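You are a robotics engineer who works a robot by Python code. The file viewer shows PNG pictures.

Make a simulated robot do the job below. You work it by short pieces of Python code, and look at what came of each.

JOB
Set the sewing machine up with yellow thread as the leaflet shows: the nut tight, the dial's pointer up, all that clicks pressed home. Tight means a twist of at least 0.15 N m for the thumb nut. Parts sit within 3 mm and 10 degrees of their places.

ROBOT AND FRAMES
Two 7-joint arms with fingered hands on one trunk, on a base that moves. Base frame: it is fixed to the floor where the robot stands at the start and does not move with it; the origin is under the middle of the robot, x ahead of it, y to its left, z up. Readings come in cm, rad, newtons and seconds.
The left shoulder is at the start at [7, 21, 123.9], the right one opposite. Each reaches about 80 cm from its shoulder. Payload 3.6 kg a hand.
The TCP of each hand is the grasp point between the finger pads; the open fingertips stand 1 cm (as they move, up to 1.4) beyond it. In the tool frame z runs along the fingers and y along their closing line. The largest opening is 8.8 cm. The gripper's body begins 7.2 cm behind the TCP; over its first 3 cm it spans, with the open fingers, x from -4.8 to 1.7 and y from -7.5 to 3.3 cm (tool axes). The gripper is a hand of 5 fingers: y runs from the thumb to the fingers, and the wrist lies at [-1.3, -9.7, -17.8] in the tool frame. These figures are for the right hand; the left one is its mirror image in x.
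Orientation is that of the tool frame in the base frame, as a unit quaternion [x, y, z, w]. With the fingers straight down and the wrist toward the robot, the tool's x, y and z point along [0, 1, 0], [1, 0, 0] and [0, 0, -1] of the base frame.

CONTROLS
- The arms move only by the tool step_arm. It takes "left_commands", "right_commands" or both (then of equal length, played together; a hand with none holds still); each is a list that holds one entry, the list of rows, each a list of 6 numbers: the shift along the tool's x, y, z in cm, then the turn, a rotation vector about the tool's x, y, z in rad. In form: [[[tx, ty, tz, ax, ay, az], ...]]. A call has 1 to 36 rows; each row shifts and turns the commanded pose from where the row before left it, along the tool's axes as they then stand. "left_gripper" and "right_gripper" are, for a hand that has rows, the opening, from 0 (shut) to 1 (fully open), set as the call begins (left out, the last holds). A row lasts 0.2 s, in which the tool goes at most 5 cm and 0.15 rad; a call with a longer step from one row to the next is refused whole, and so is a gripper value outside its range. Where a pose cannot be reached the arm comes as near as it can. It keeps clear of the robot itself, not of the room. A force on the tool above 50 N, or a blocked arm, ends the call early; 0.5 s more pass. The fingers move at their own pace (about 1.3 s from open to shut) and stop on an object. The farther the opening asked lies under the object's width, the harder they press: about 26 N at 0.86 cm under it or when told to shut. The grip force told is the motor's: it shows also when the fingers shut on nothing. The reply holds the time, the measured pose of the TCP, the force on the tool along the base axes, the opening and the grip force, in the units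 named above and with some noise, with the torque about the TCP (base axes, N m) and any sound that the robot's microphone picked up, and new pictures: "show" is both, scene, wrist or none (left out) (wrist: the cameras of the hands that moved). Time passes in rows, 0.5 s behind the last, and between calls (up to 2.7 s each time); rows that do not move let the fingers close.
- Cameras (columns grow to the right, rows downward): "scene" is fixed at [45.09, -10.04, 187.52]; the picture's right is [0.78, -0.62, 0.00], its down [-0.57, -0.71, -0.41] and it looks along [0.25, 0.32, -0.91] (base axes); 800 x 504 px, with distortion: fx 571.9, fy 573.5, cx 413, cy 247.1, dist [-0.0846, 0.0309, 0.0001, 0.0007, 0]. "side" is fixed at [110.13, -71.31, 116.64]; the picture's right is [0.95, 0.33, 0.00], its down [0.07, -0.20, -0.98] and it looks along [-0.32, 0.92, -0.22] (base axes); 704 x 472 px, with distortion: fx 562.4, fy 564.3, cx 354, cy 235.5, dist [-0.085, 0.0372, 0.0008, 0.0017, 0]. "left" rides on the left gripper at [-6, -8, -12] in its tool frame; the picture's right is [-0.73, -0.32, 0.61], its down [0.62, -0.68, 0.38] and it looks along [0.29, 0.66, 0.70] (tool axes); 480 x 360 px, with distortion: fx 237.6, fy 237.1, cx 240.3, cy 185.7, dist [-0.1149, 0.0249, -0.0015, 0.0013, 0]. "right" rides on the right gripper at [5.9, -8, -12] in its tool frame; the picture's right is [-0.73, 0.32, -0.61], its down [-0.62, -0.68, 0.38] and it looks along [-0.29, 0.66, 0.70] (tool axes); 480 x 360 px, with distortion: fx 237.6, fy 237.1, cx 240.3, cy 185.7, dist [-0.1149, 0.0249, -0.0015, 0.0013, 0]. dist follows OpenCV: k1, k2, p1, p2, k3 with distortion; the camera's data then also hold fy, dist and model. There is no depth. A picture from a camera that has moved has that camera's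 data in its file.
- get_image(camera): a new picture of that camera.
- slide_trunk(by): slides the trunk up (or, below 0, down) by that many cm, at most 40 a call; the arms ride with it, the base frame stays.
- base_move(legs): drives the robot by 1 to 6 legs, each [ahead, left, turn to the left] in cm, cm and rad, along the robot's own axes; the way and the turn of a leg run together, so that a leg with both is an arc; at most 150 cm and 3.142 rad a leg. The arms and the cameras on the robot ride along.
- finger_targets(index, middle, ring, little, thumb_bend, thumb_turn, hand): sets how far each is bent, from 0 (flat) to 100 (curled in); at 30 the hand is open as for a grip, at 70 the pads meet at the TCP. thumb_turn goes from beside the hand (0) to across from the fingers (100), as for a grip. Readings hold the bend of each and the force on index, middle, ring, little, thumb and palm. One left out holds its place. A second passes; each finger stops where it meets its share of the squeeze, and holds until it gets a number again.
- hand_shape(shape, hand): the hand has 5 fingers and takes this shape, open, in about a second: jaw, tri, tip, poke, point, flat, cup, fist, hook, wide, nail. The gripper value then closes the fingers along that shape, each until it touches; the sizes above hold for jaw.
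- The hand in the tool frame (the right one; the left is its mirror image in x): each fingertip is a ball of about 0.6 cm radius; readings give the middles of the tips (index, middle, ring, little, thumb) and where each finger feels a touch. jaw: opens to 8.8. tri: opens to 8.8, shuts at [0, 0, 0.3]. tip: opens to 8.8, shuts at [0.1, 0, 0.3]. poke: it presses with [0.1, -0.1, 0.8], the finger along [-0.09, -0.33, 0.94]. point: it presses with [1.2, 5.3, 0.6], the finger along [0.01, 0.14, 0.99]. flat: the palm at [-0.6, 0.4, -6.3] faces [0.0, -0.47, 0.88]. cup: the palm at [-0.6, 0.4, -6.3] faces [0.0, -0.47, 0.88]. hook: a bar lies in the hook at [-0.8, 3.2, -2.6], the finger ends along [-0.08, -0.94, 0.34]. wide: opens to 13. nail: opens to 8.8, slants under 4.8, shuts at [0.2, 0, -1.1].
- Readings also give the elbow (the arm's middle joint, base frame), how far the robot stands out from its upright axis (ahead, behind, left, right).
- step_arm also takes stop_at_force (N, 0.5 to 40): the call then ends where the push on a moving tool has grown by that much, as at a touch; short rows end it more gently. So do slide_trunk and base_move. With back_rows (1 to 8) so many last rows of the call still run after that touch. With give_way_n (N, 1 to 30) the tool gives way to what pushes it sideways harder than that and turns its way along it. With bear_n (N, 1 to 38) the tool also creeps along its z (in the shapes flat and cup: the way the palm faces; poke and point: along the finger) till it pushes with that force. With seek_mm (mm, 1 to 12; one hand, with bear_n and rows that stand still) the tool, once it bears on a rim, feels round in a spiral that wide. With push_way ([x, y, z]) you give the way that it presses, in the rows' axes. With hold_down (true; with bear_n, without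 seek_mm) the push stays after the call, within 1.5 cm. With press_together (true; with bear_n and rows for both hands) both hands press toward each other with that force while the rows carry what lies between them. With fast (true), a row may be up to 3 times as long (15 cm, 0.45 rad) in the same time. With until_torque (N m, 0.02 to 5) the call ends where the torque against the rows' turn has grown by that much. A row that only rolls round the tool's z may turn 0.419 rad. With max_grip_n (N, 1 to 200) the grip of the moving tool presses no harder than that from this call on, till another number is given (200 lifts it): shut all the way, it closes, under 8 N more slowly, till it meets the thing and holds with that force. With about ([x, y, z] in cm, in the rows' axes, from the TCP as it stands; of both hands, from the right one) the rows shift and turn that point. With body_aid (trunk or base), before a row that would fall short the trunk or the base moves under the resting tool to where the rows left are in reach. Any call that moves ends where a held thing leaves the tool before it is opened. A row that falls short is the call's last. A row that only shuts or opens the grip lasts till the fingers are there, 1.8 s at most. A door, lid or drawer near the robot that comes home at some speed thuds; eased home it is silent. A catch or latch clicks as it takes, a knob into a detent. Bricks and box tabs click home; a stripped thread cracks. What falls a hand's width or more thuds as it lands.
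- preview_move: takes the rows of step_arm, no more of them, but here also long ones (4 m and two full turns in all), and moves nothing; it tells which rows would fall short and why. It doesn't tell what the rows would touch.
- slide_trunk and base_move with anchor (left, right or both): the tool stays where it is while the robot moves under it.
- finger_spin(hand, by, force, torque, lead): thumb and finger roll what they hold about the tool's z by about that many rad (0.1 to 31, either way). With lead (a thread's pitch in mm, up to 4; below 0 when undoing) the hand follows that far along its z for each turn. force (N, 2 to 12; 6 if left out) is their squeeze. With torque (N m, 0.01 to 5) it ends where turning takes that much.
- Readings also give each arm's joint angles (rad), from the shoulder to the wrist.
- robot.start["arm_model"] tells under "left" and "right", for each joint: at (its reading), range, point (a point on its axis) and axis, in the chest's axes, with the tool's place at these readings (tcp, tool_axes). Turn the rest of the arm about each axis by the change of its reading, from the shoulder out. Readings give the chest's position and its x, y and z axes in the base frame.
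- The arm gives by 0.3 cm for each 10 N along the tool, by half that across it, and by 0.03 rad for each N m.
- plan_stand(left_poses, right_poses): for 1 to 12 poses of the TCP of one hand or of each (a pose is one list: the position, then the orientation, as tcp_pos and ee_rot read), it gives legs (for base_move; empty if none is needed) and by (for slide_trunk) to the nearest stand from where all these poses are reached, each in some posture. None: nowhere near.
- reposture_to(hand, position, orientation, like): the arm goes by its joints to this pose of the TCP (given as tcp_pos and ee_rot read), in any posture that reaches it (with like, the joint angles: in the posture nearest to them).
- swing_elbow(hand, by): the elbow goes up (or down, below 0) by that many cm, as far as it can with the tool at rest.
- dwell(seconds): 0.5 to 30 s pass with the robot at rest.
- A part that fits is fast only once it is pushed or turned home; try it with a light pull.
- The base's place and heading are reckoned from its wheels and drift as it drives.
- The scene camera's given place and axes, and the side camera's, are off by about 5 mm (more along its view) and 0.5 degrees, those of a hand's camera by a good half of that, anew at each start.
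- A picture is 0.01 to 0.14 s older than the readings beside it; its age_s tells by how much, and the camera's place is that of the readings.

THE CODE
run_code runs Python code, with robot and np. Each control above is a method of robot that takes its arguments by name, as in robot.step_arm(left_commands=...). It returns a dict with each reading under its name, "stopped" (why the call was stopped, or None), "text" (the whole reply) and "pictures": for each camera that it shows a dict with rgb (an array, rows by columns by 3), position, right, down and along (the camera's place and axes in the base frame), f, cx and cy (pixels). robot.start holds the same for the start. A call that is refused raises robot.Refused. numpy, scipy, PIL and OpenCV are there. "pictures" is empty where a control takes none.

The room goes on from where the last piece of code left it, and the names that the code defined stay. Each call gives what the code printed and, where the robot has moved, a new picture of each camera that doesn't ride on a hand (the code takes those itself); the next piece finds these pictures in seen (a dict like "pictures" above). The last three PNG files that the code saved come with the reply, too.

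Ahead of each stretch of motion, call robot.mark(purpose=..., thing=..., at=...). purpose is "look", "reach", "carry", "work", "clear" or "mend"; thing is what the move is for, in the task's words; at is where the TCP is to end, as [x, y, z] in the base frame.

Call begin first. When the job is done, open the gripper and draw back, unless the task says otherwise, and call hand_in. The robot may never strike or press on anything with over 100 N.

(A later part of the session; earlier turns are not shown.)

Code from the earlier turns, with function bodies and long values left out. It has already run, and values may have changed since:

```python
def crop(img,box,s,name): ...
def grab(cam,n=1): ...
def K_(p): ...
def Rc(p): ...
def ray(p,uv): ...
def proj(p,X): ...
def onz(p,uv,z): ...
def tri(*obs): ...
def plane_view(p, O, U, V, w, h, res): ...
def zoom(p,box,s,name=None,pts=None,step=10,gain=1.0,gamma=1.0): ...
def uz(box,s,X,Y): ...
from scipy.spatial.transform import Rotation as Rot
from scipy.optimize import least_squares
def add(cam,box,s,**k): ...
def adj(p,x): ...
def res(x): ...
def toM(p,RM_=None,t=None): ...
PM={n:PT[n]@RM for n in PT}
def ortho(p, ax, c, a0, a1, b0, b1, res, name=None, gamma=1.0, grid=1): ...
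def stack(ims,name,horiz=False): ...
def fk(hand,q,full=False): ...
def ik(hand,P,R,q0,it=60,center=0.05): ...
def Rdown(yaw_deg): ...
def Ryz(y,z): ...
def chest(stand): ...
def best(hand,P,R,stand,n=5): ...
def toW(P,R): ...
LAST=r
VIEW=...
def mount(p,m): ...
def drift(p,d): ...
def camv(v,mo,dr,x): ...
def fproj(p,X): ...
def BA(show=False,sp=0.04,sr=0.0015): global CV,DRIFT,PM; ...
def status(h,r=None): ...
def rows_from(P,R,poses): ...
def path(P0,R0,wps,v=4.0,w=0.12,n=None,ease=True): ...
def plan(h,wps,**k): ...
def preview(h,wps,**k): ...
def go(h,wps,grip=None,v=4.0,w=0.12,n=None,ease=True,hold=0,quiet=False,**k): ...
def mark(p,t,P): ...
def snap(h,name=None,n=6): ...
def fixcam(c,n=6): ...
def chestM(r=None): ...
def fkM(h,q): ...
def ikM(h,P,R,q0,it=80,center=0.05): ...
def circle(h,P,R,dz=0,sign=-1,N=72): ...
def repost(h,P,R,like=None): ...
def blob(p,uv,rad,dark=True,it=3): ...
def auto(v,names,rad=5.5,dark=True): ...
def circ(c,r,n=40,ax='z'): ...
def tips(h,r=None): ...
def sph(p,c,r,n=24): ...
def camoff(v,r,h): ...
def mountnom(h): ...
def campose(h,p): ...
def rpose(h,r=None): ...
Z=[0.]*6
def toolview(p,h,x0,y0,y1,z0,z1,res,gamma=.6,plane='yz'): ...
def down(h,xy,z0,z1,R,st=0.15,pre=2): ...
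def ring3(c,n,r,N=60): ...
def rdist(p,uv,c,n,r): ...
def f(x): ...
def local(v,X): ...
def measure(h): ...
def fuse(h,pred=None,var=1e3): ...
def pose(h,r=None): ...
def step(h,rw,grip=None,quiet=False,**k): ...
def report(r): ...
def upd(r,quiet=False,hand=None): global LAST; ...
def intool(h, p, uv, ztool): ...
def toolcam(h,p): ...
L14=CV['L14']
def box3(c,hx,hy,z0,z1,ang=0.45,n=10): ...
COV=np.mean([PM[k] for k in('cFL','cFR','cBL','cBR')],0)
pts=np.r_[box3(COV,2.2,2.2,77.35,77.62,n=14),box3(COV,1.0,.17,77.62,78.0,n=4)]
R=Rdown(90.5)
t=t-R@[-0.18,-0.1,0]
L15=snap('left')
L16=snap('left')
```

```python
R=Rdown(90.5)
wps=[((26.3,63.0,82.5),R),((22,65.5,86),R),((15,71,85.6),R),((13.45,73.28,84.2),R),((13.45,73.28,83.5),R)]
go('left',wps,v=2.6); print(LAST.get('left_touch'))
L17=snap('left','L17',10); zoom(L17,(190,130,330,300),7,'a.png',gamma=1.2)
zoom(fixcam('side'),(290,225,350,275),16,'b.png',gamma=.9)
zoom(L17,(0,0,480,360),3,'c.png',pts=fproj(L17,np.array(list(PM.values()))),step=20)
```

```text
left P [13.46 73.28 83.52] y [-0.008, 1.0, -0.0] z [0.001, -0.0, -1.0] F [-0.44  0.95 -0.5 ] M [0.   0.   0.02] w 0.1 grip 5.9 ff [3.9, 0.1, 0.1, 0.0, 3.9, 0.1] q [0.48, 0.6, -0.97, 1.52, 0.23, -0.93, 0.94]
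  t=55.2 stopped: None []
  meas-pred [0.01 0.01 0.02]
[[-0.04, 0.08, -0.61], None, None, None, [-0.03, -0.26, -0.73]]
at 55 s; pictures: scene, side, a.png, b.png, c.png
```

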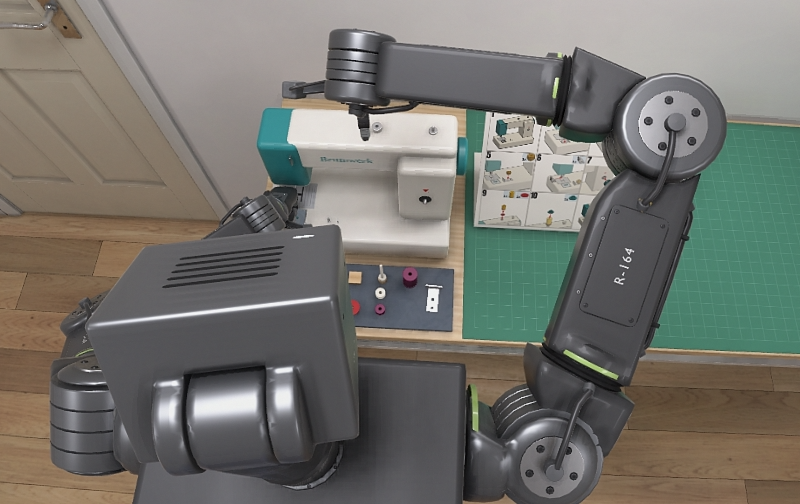

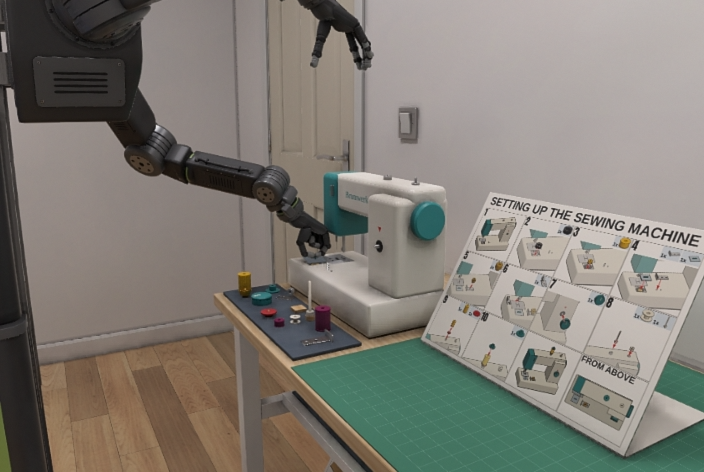

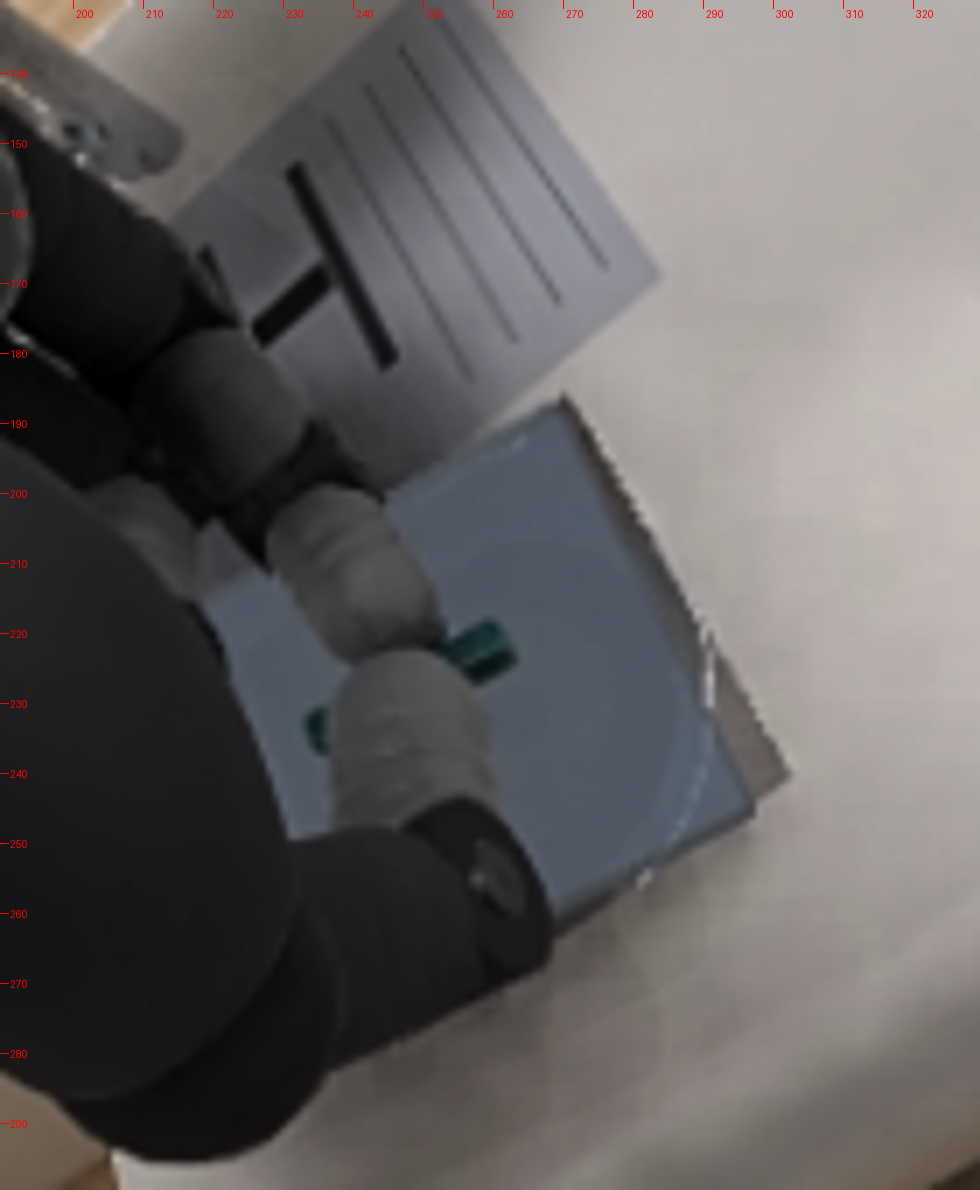

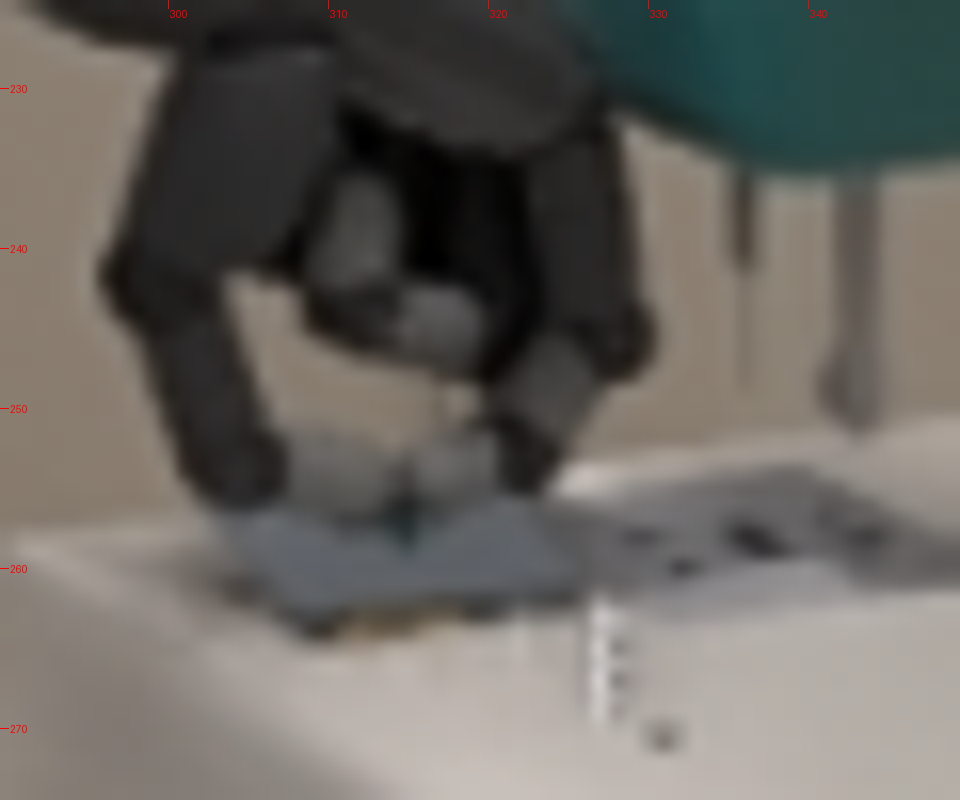

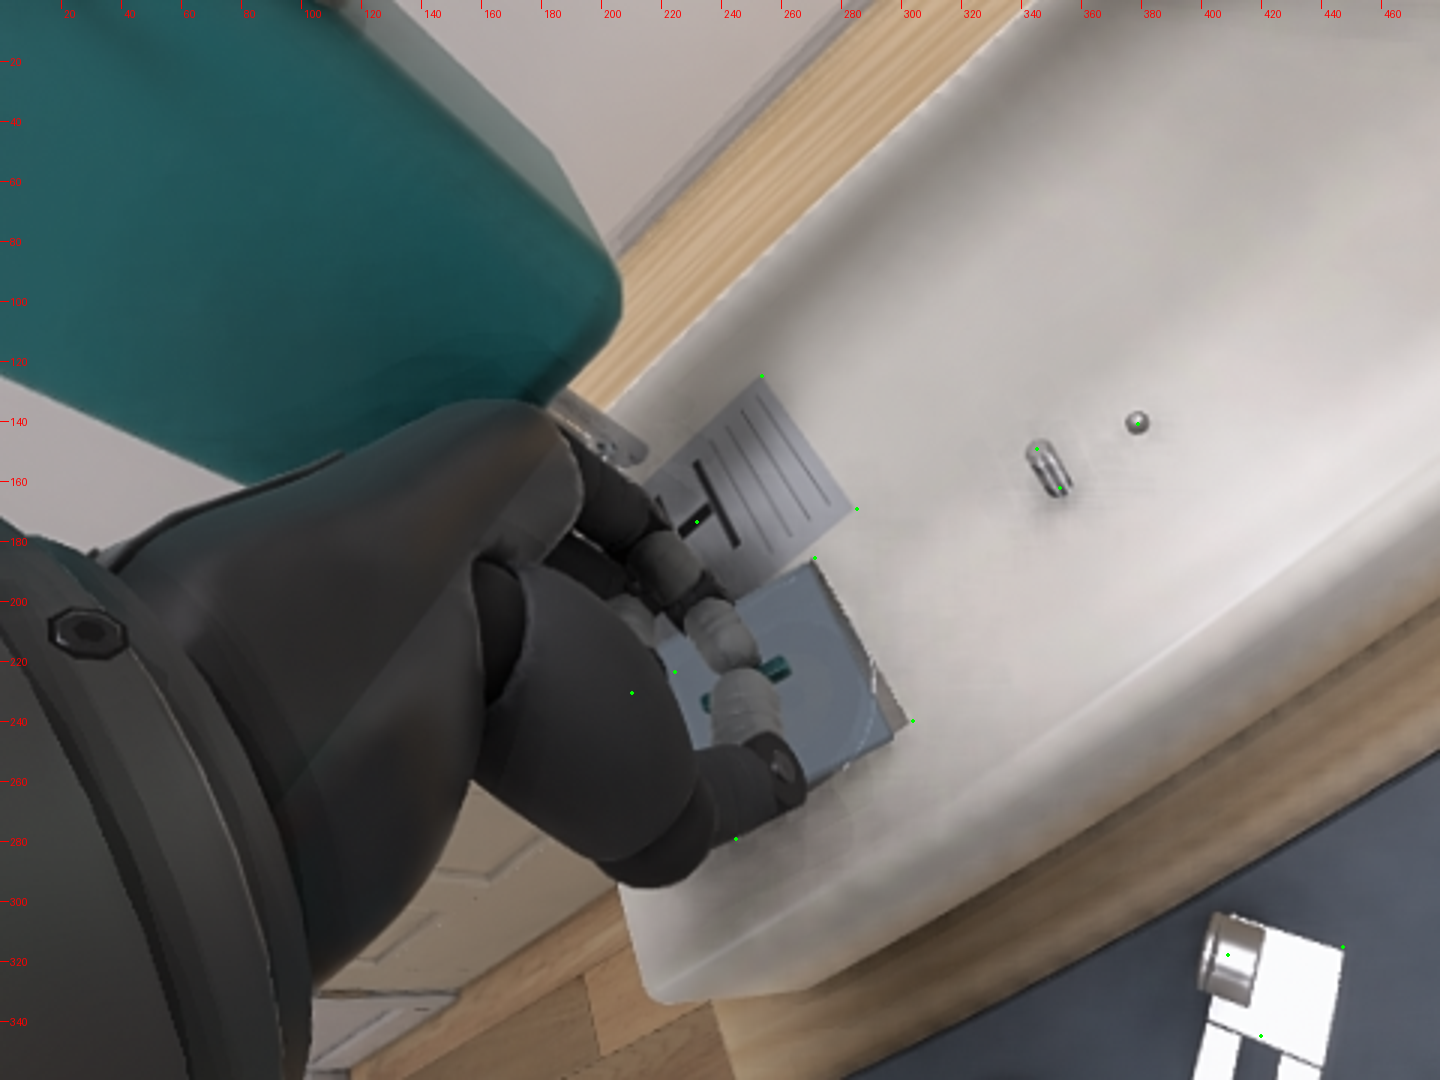

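```python
add('L17',(190,130),7,npFR=(664,274),wBR=(564,393),wFR=(792,774),H=(293,303))
add('L17',(0,0),3,npBR=(760,378),lpin=(1137,422),studtop=(1039,449),heelB=(1344,947))
BA(sp=0.07,sr=0.0025); L17=CV['L17']; WELL=np.mean([PM[k] for k in('wFL','wFR','wBL','wBR')],0); print(WELL,[PM[k] for k in('wFL','wFR','wBL','wBR')])
zoom(L17,(210,175,310,275),12,'a.png',gamma=.9,step=5)
D17=fixcam('side',12); zoom(D17,(295,245,335,270),30,'b.png',gamma=.9,step=5)
```

```text
cost 70.9 mountL [-0.21  0.16  0.3  -0.1   0.01  0.1 ] mountR [ 0.15  0.16  0.    0.    0.2  -0.25] drift [-0.43 -0.35  0.01 -0.    0.    0.41]
L17 [ 0.    0.01 -0.05 -0.02 -0.02 -0.03] rms 0.31 []
[13.61 73.16 82.76] [array([11.33, 70.88, 82.75]), array([15.91, 70.87, 82.76]), array([11.31, 75.43, 82.76]), array([15.87, 75.46, 82.76])]
at 55 s; pictures: a.png, b.png
```

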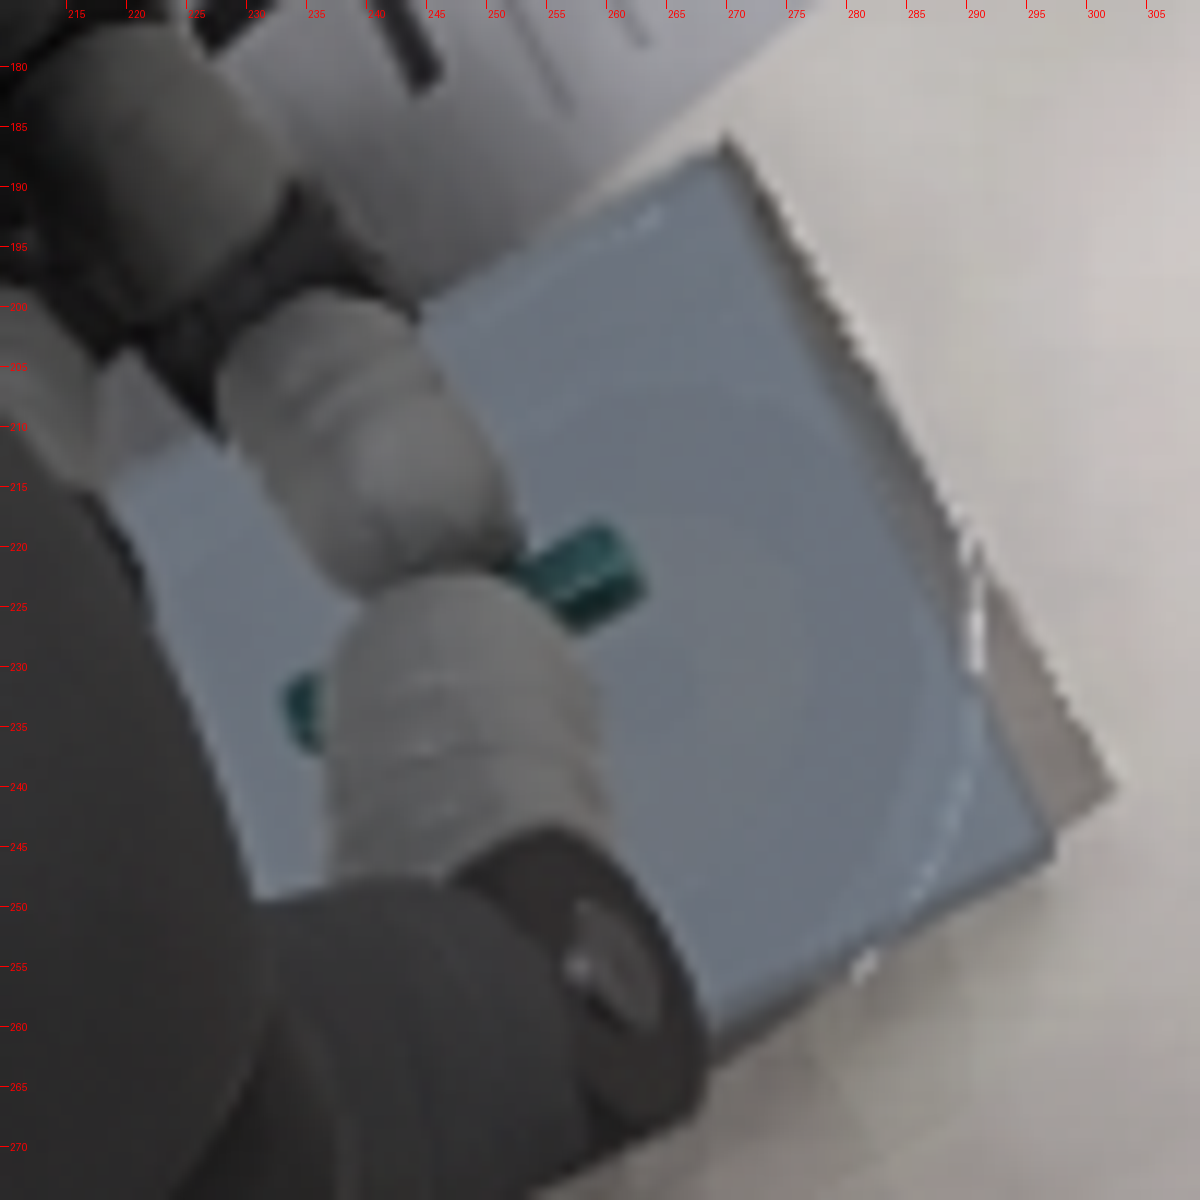

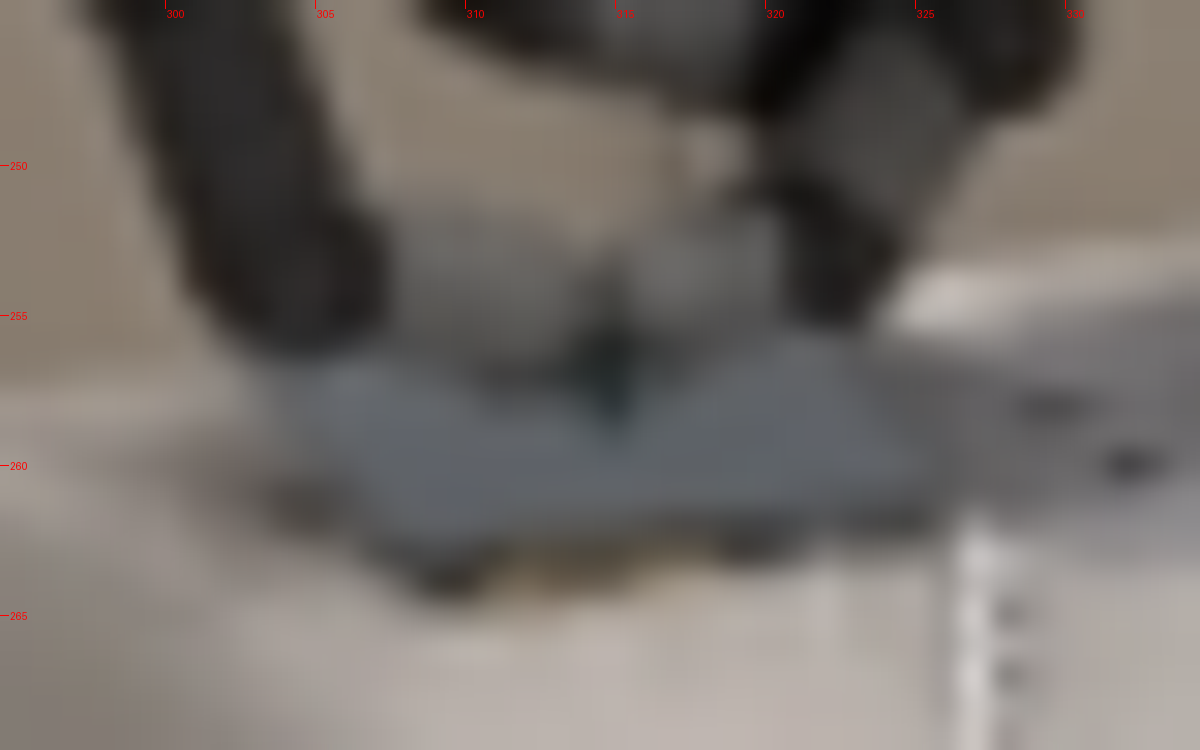

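```python
def linedist(p,uv,A,B):
    a,b=fproj(p,np.array([A,B])); t=np.linspace(0,1,21); L=fproj(p,A+(B-A)*t[:,None]); i=np.clip(np.argmin(np.linalg.norm(L-uv,axis=1)),0,19)
    d=L[i+1]-L[i]; d/=np.linalg.norm(d); e=np.array(uv)-L[i]; return d[0]*e[1]-d[1]*e[0]
B=(210,175); Bd=(295,245)
def cover(x):
    Rr=Rot.from_rotvec(x[3:6]).as_matrix(); return lambda a,b,c:x[:3]+Rr@np.array([a,b,c])
h=2.2
def f(x):
    g=cover(x); r=[]
    r+=list(fproj(L17,g(h,h,0))-uz(B,12,720,146))+list(fproj(L17,g(h,-h,0))-uz(B,12,1050,832))
    r+=list((fproj(L17,g(h,-h,-.27))-uz(B,12,1060,857))*.7)
    for a in [(420,302),(570,222),(108,484),(205,436)]: r.append(linedist(L17,uz(B,12,*a),g(-h,h,0),g(h,h,0)))
    for a in [(712,1030),(850,947)]: r.append(linedist(L17,uz(B,12,*a),g(-h,-h,0),g(h,-h,0)))
    for a in [(712,1072),(960,918)]: r.append(linedist(L17,uz(B,12,*a),g(-h,-h,-.27),g(h,-h,-.27)))
    r+=list((fproj(L17,g(.97,0,.4))-uz(B,12,612,540))*.7)+list((fproj(L17,g(-.97,0,.4))-uz(B,12,287,712))*.5)
    r+=list((fproj(D17,g(h,-h,-.15))-uz(Bd,30,405,538))*1.5)+list((fproj(D17,g(h,h,-.15))-uz(Bd,30,945,492))*1.5)
    return np.array(r)
s=least_squares(f,[13.6,73.15,83.8,0,0,0]); print(s.x[:3],np.degrees(s.x[3:]),s.fun.round(1))
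g=cover(s.x); print([g(a,b,-.27) for a in(-h,h) for b in (-h,h)]); CX=s.x.copy()
t=np.linspace(-h,h,12); pts=np.array([g(a,b,c) for c in (0,-.27) for q in t for a,b in ((q,h),(q,-h),(h,q),(-h,q))])
stack([zoom(L17,(210,175,310,275),8,pts=fproj(L17,pts)),zoom(D17,(295,245,335,270),18,pts=fproj(D17,pts))],'a.png',True)
print(local('L17',WELL),campose('left',VIEW['L17'][0])[0],pose('left')[0])
```

```text
[13.63 72.87 83.82] [ 0.94 10.82 -3.1 ] [-0.8 -0.2  0.5  1.   0.7  0.2 -0.6 -0.2 -0.4  0.1  0.9 -0.1  2.3  0.1  0.8  0.6  0.5  0.7 -0.4  0.2 -0.8 -1. ]
[array([11.3 , 70.79, 83.94]), array([11.54, 75.18, 83.99]), array([15.62, 70.56, 83.11]), array([15.86, 74.95, 83.16])]
[13.59 73.15 82.81] [13.5 73.2 83.6] [13.46 73.28 83.52]
at 55 s; pictures: a.png
```

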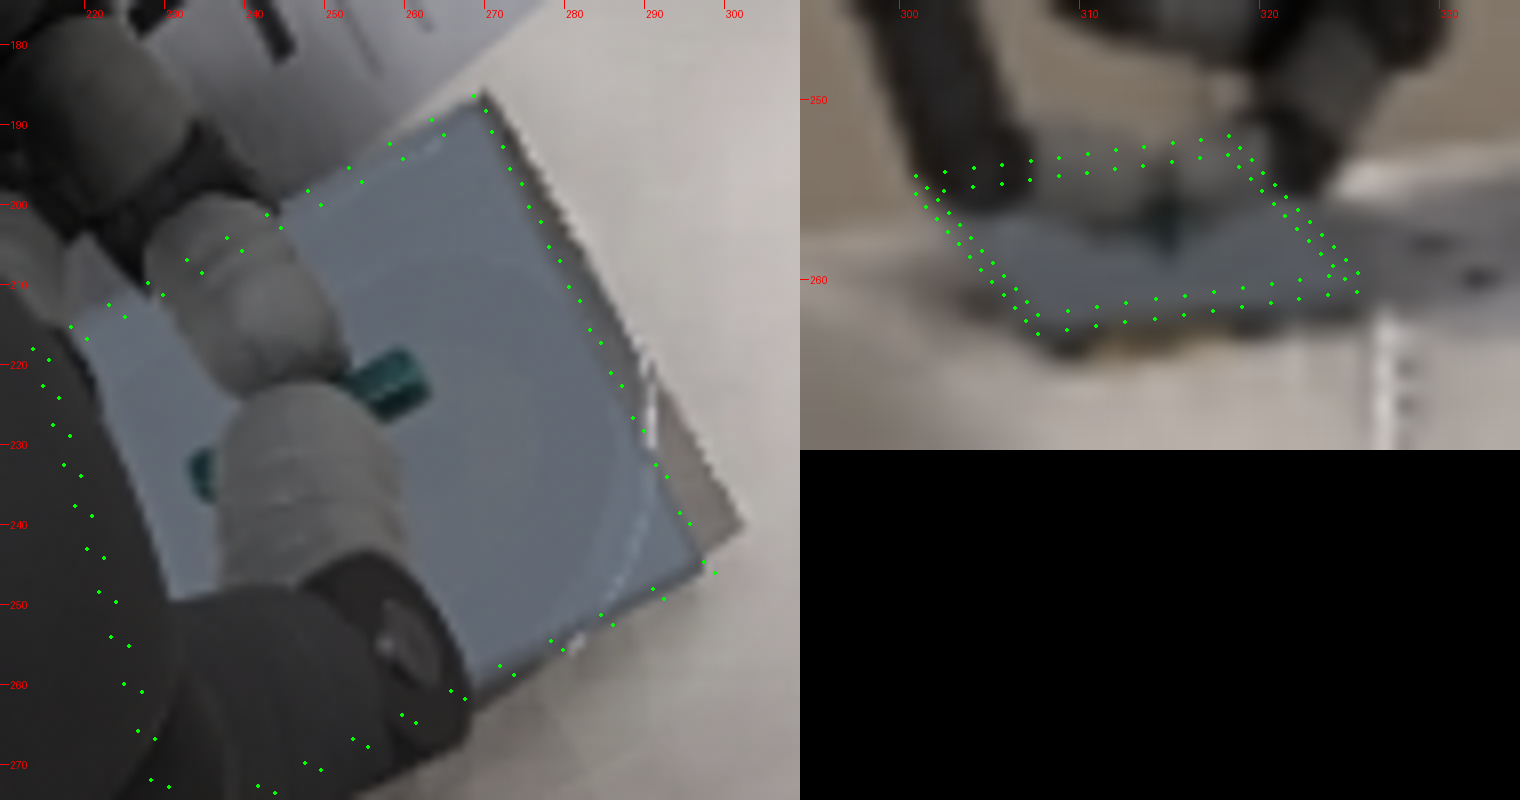

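```python
def f2(x):
    global h
    h=x[6]; r=f(x[:6]); r[-4:]*=2; return np.r_[r,(h-2.18)/0.03]
s=least_squares(f2,np.r_[CX,2.18],loss='soft_l1'); print(s.x[:3],np.degrees(s.x[3:6]),s.x[6],s.fun.round(1))
g=cover(s.x); print('pinch',g(0,0,.3),[g(a,b,-.27) for a in(-h,h) for b in (-h,h)])
P,R=pose('left'); print('touch',P+R@np.array([-0.04,-0.12,-0.67]))
```

```text
[13.58 72.94 83.75] [-0.83 10.84 -3.1 ] 2.239915248672789 [-0.4 -0.3  0.3  0.7  0.6  0.1 -0.6 -0.2 -0.3  0.2  1.3  0.3  2.6  0.3  0.5  0.4  0.3  0.4 -0.7  0.5 -0.6 -0.5  2. ]
pinch [13.64 72.94 84.05] [array([11.22, 70.82, 83.95]), array([11.45, 75.3 , 83.87]), array([15.61, 70.58, 83.11]), array([15.84, 75.05, 83.03])]
touch [13.5  73.16 84.19]
at 55 s; pictures: none, as the robot has not moved
```

```python
P,R=pose('left'); R2=Rot.from_euler('z',3.4,degrees=True).as_matrix()@R
step('left',down('left',(P[0]-0.01,P[1]+0.18),83.35,82.3,R2,st=0.1,pre=2),stop_at_force=2); print(LAST.get('left_touch'))
L18=snap('left',None,10); zoom(L18,(190,150,320,290),8,'a.png',gamma=1)
D18=fixcam('side',12); zoom(D18,(295,245,335,270),30,'b.png',gamma=.9,step=5)
```

```text
left P [13.52 73.5  82.49] y [-0.067, 0.998, -0.003] z [0.005, -0.003, -1.0] F [-2.47  0.22 -0.4 ] M [ 0.02 -0.02  0.  ] w 0.11 grip 6.1 ff [4.3, 0.1, 0.1, 0.1, 4.5, 0.0] q [0.47, 0.56, -0.95, 1.47, 0.18, -0.94, 0.99]
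  t=58.3 stopped: stopped in row 13 (left hand): the force on the tool changed by as much as was asked; the commanded pose now lies on the row's line, as far along as the tool got ['heard: snap']
  meas-pred [0.07 0.03 0.19]
[[-0.04, -0.01, -0.63], None, None, None, [0.0, -0.46, -0.68]]
at 58 s; pictures: scene, side, a.png, b.png
```

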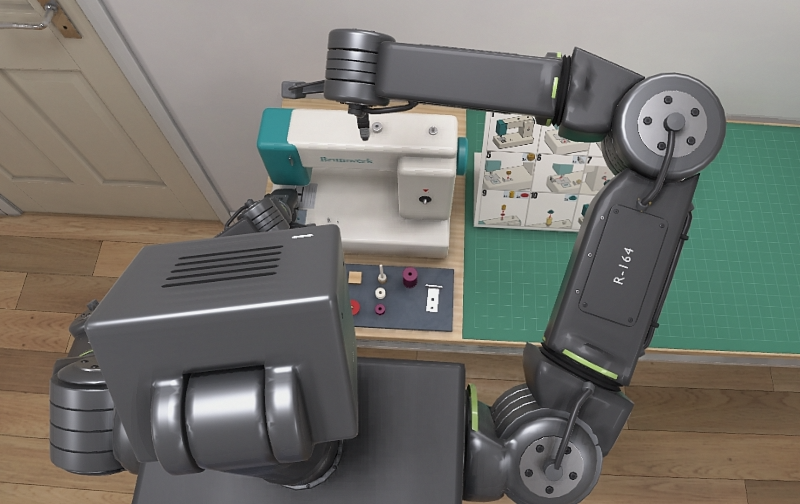

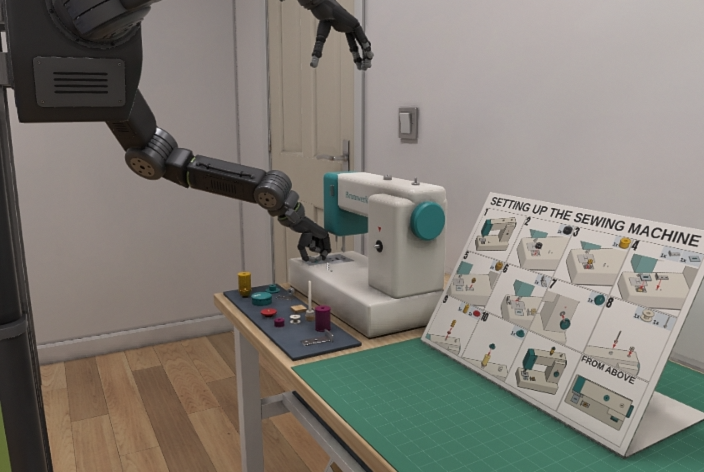

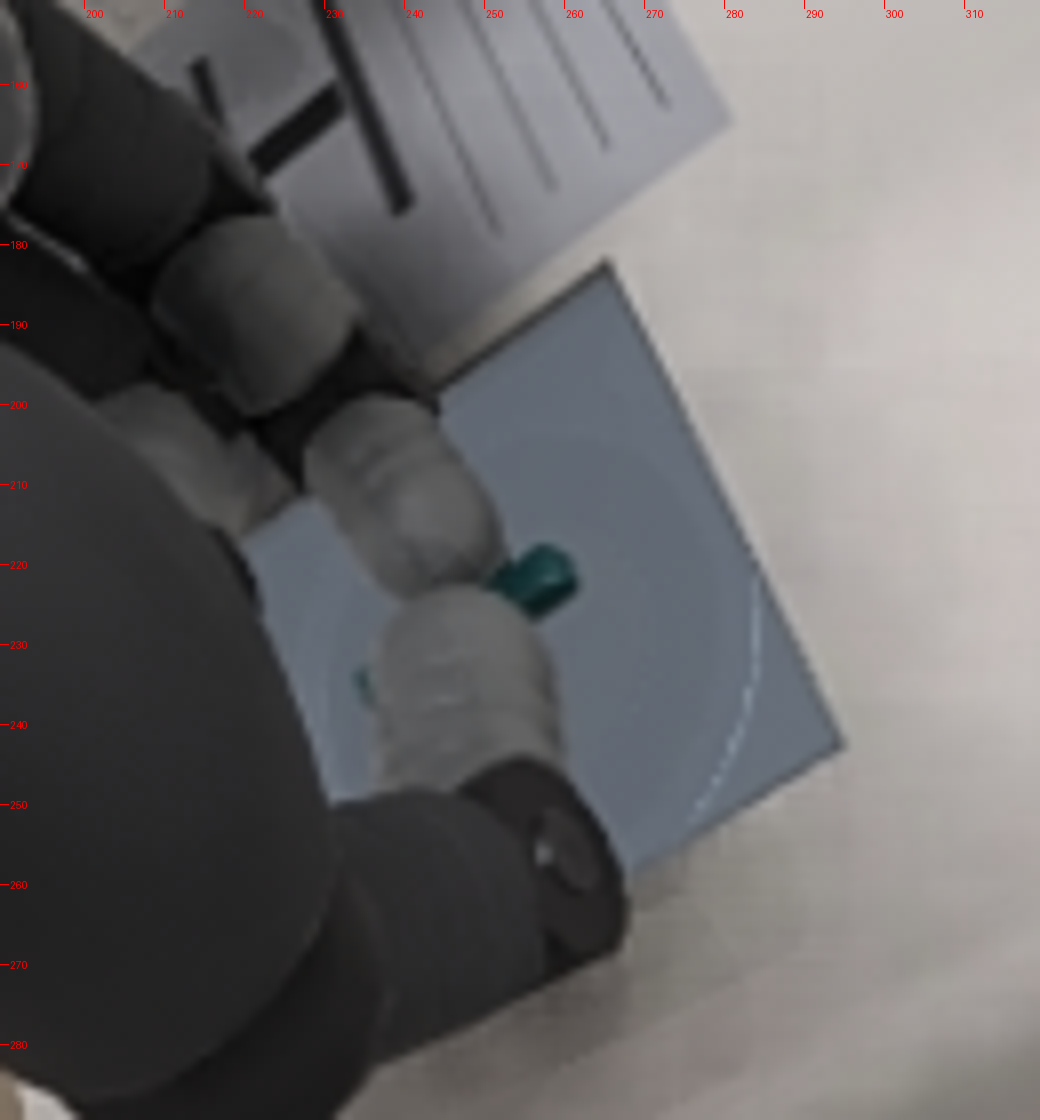

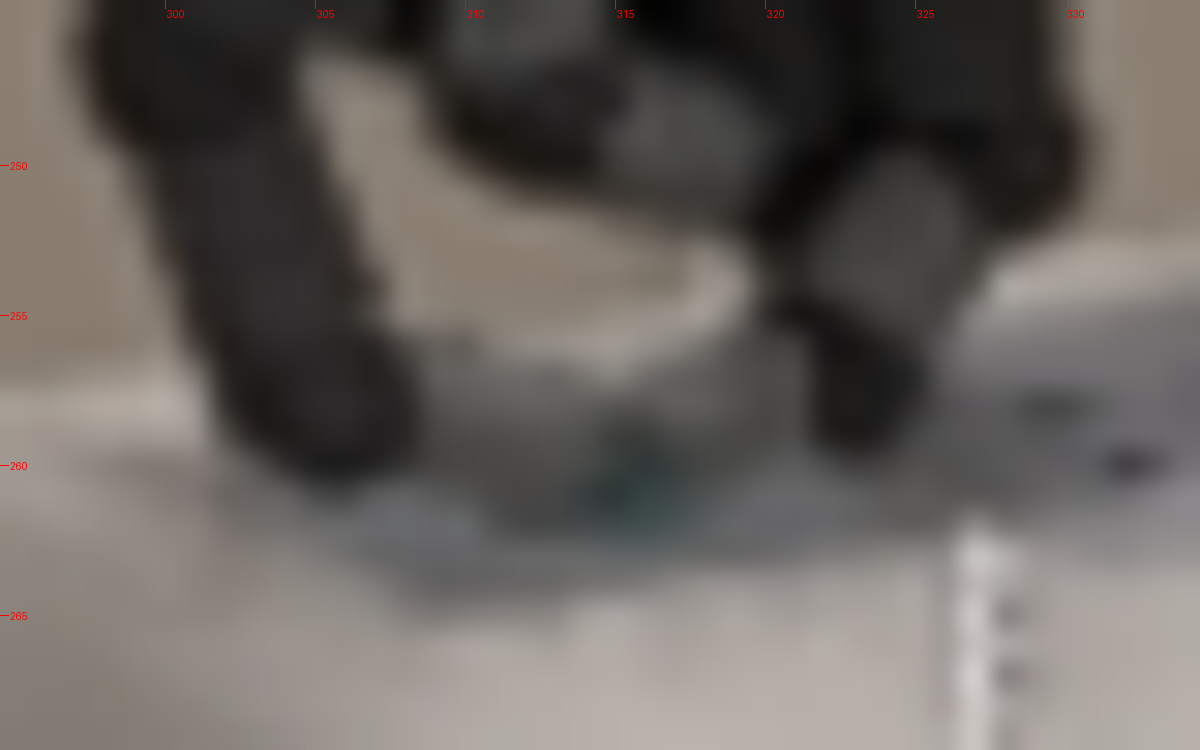

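```python
mark('work','bobbin cover',pose('left')[0])
step('left',[Z]*5,bear_n=10); print(LAST.get('left_touch'),LAST.get('left_mean force'))
step('left',[[0,0,-0.15,0,0,0]]*2+[[0,0,-0.08,0,0,0]]*2+[Z]*3); print(LAST.get('left_touch'),LAST.get('left_mean force'))
L19=snap('left',None,10); zoom(L19,(190,150,320,290),8,'a.png',gamma=1)
```

```text
left P [13.53 73.5  82.3 ] y [-0.068, 0.998, 0.001] z [0.007, 0.001, -1.0] F [-3.81 -0.83 10.1 ] M [-0.02 -0.03  0.02] w 0.33 grip 5.3 ff [9.4, 0.0, 0.0, 0.1, 8.6, 0.1] q [0.47, 0.56, -0.95, 1.46, 0.18, -0.93, 0.99]
  t=59.5 stopped: None []
  meas-pred [ 0.01  0.   -0.19]
[[-0.19, 0.23, -0.72], None, None, None, [0.0, -0.35, -0.8]] [-2.68, 1.24, 7.16]
left P [13.51 73.47 82.53] y [-0.066, 0.998, -0.004] z [0.004, -0.004, -1.0] F [-1.22  1.99  1.  ] M [ 0.   -0.04  0.01] w 0.11 grip 6.0 ff [6.0, 0.0, 0.1, 0.0, 4.8, 0.0] q [0.47, 0.56, -0.95, 1.47, 0.18, -0.94, 0.99]
  t=61.0 stopped: None []
  meas-pred [-0.02 -0.03 -0.23]
[[-0.01, 0.02, -0.57], None, None, None, [0.0, -0.42, -0.83]] [-1.17, 2.26, 1.54]
at 61 s; pictures: scene, side, a.png
```

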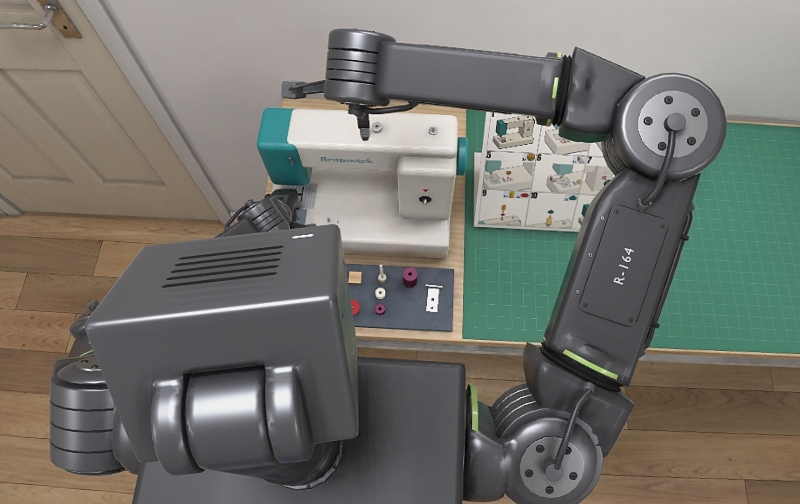

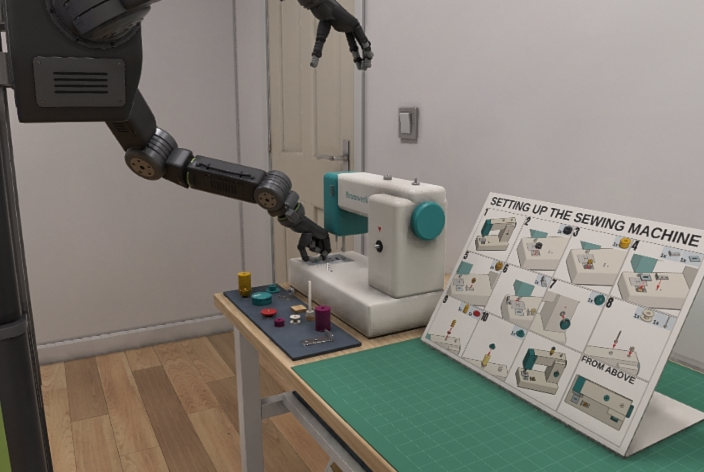

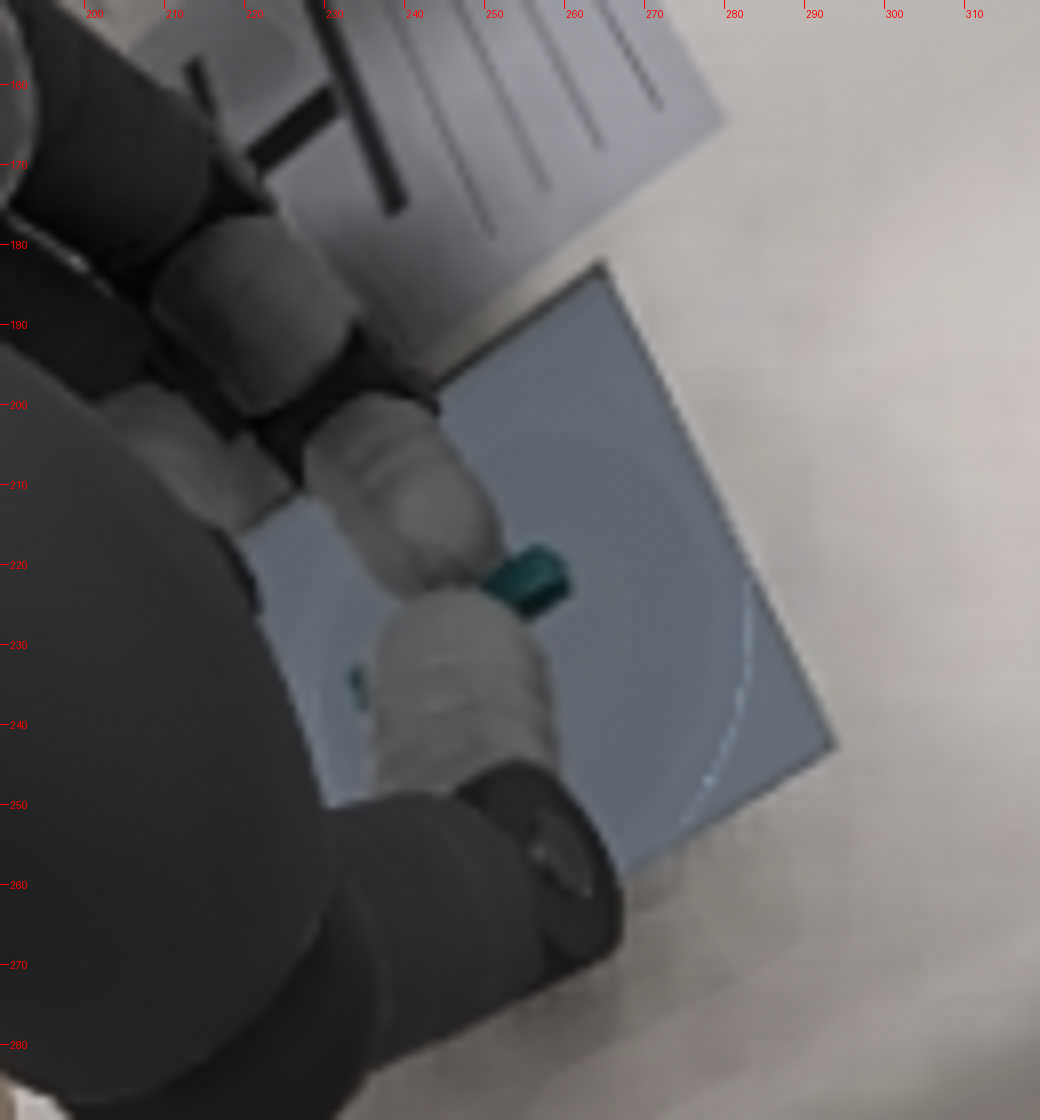

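```python
step('left',[[0,0,-0.08,0,0,0]]*2+[Z]*3); print(LAST.get('left_touch'),LAST.get('left_mean force'))
L19=snap('left',None,10); zoom(L19,(190,150,320,290),6,'a.png',gamma=1)
```

```text
left P [13.49 73.48 82.64] y [-0.066, 0.998, -0.004] z [0.005, -0.004, -1.0] F [-2.43 -0.42 -1.5 ] M [-0.   -0.04 -0.03] w 0.09 grip 6.1 ff [4.1, 0.0, 0.0, 0.0, 3.7, 0.1] q [0.47, 0.56, -0.95, 1.47, 0.18, -0.95, 0.99]
  t=62.1 stopped: None []
  meas-pred [-0.04  0.02 -0.08]
[[0.0, 0.01, -0.6], None, None, None, [-0.02, -0.31, -0.72]] [-1.0, 1.2, -1.19]
at 62 s; pictures: scene, side, a.png
```

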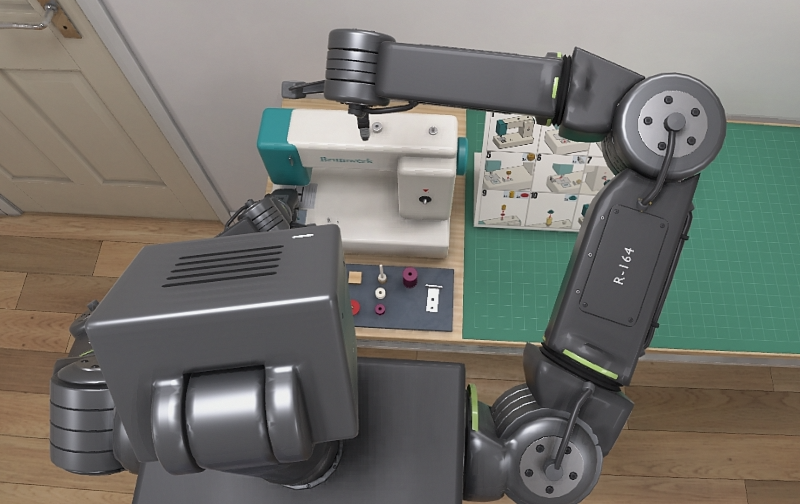

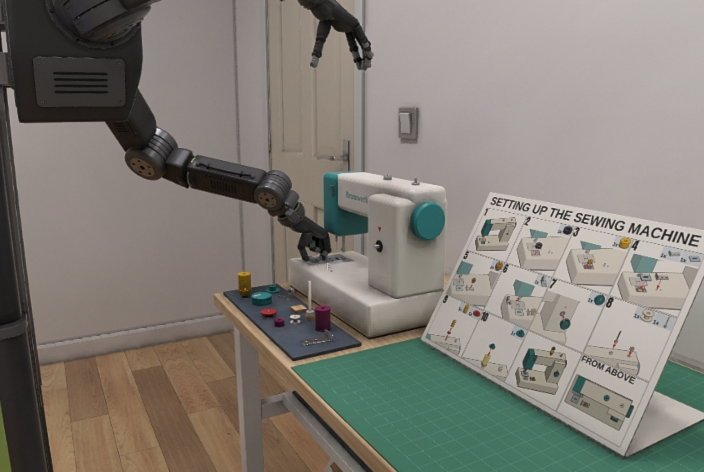

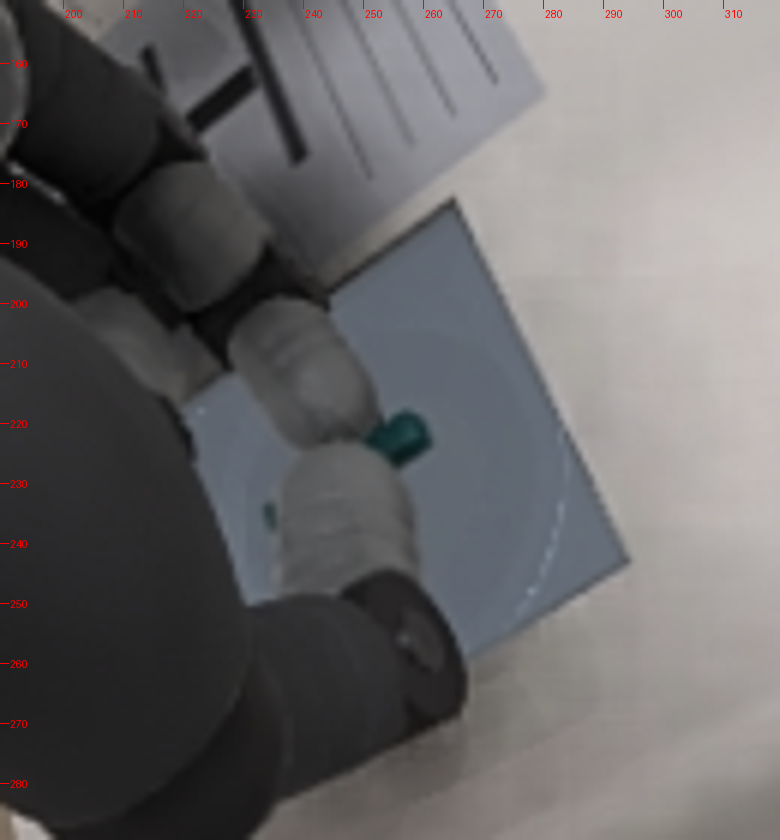

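```python
print(PM['gh1'],PM['gh2'],PM['gFL'],PM['gFR'],PM['fenceL'],PM['fenceR'])
stack([ortho(CV[v],'z',76.75,40.4,45.6,56,63.5,110,grid=.5) for v in ('L3','L9')],'b.png',True)
mark('clear','bobbin cover',(13.6,73.2,84.3))
step('left',[[0,0,0,0,0,0]],grip=0.2,quiet=True)
mark('reach','seam guide',(42.95,60.3,76.3))
wps=[((13.6,73.1,84.3),Rdown(93)),((17,68,87),Rdown(80)),((30,60.5,88.5),Rdown(38)),((41,59.8,85.5),Rdown(4)),((43.05,60.2,82),Rdown(-1.5)),((43.05,60.2,79.0),Rdown(-1.5))]
rw=preview('left',wps,v=3.5)
```

```text
[42.93 59.6  76.75] [42.85 57.8  76.76] [41.69 57.   76.75] [43.93 56.95 76.75] [41.39 62.2  77.85] [44.71 62.09 77.84]
18 rows: every row is in reach
left fingertips at the last pose, as now bent (base frame): [[73.1, 15.5, 79.8], [72.3, 17.5, 82.8], [73.1, 18.6, 83.5], [73.7, 19.3, 84.0], [70.9, 17.6, 80.0]]
at 64 s; pictures: scene, side, b.png
```

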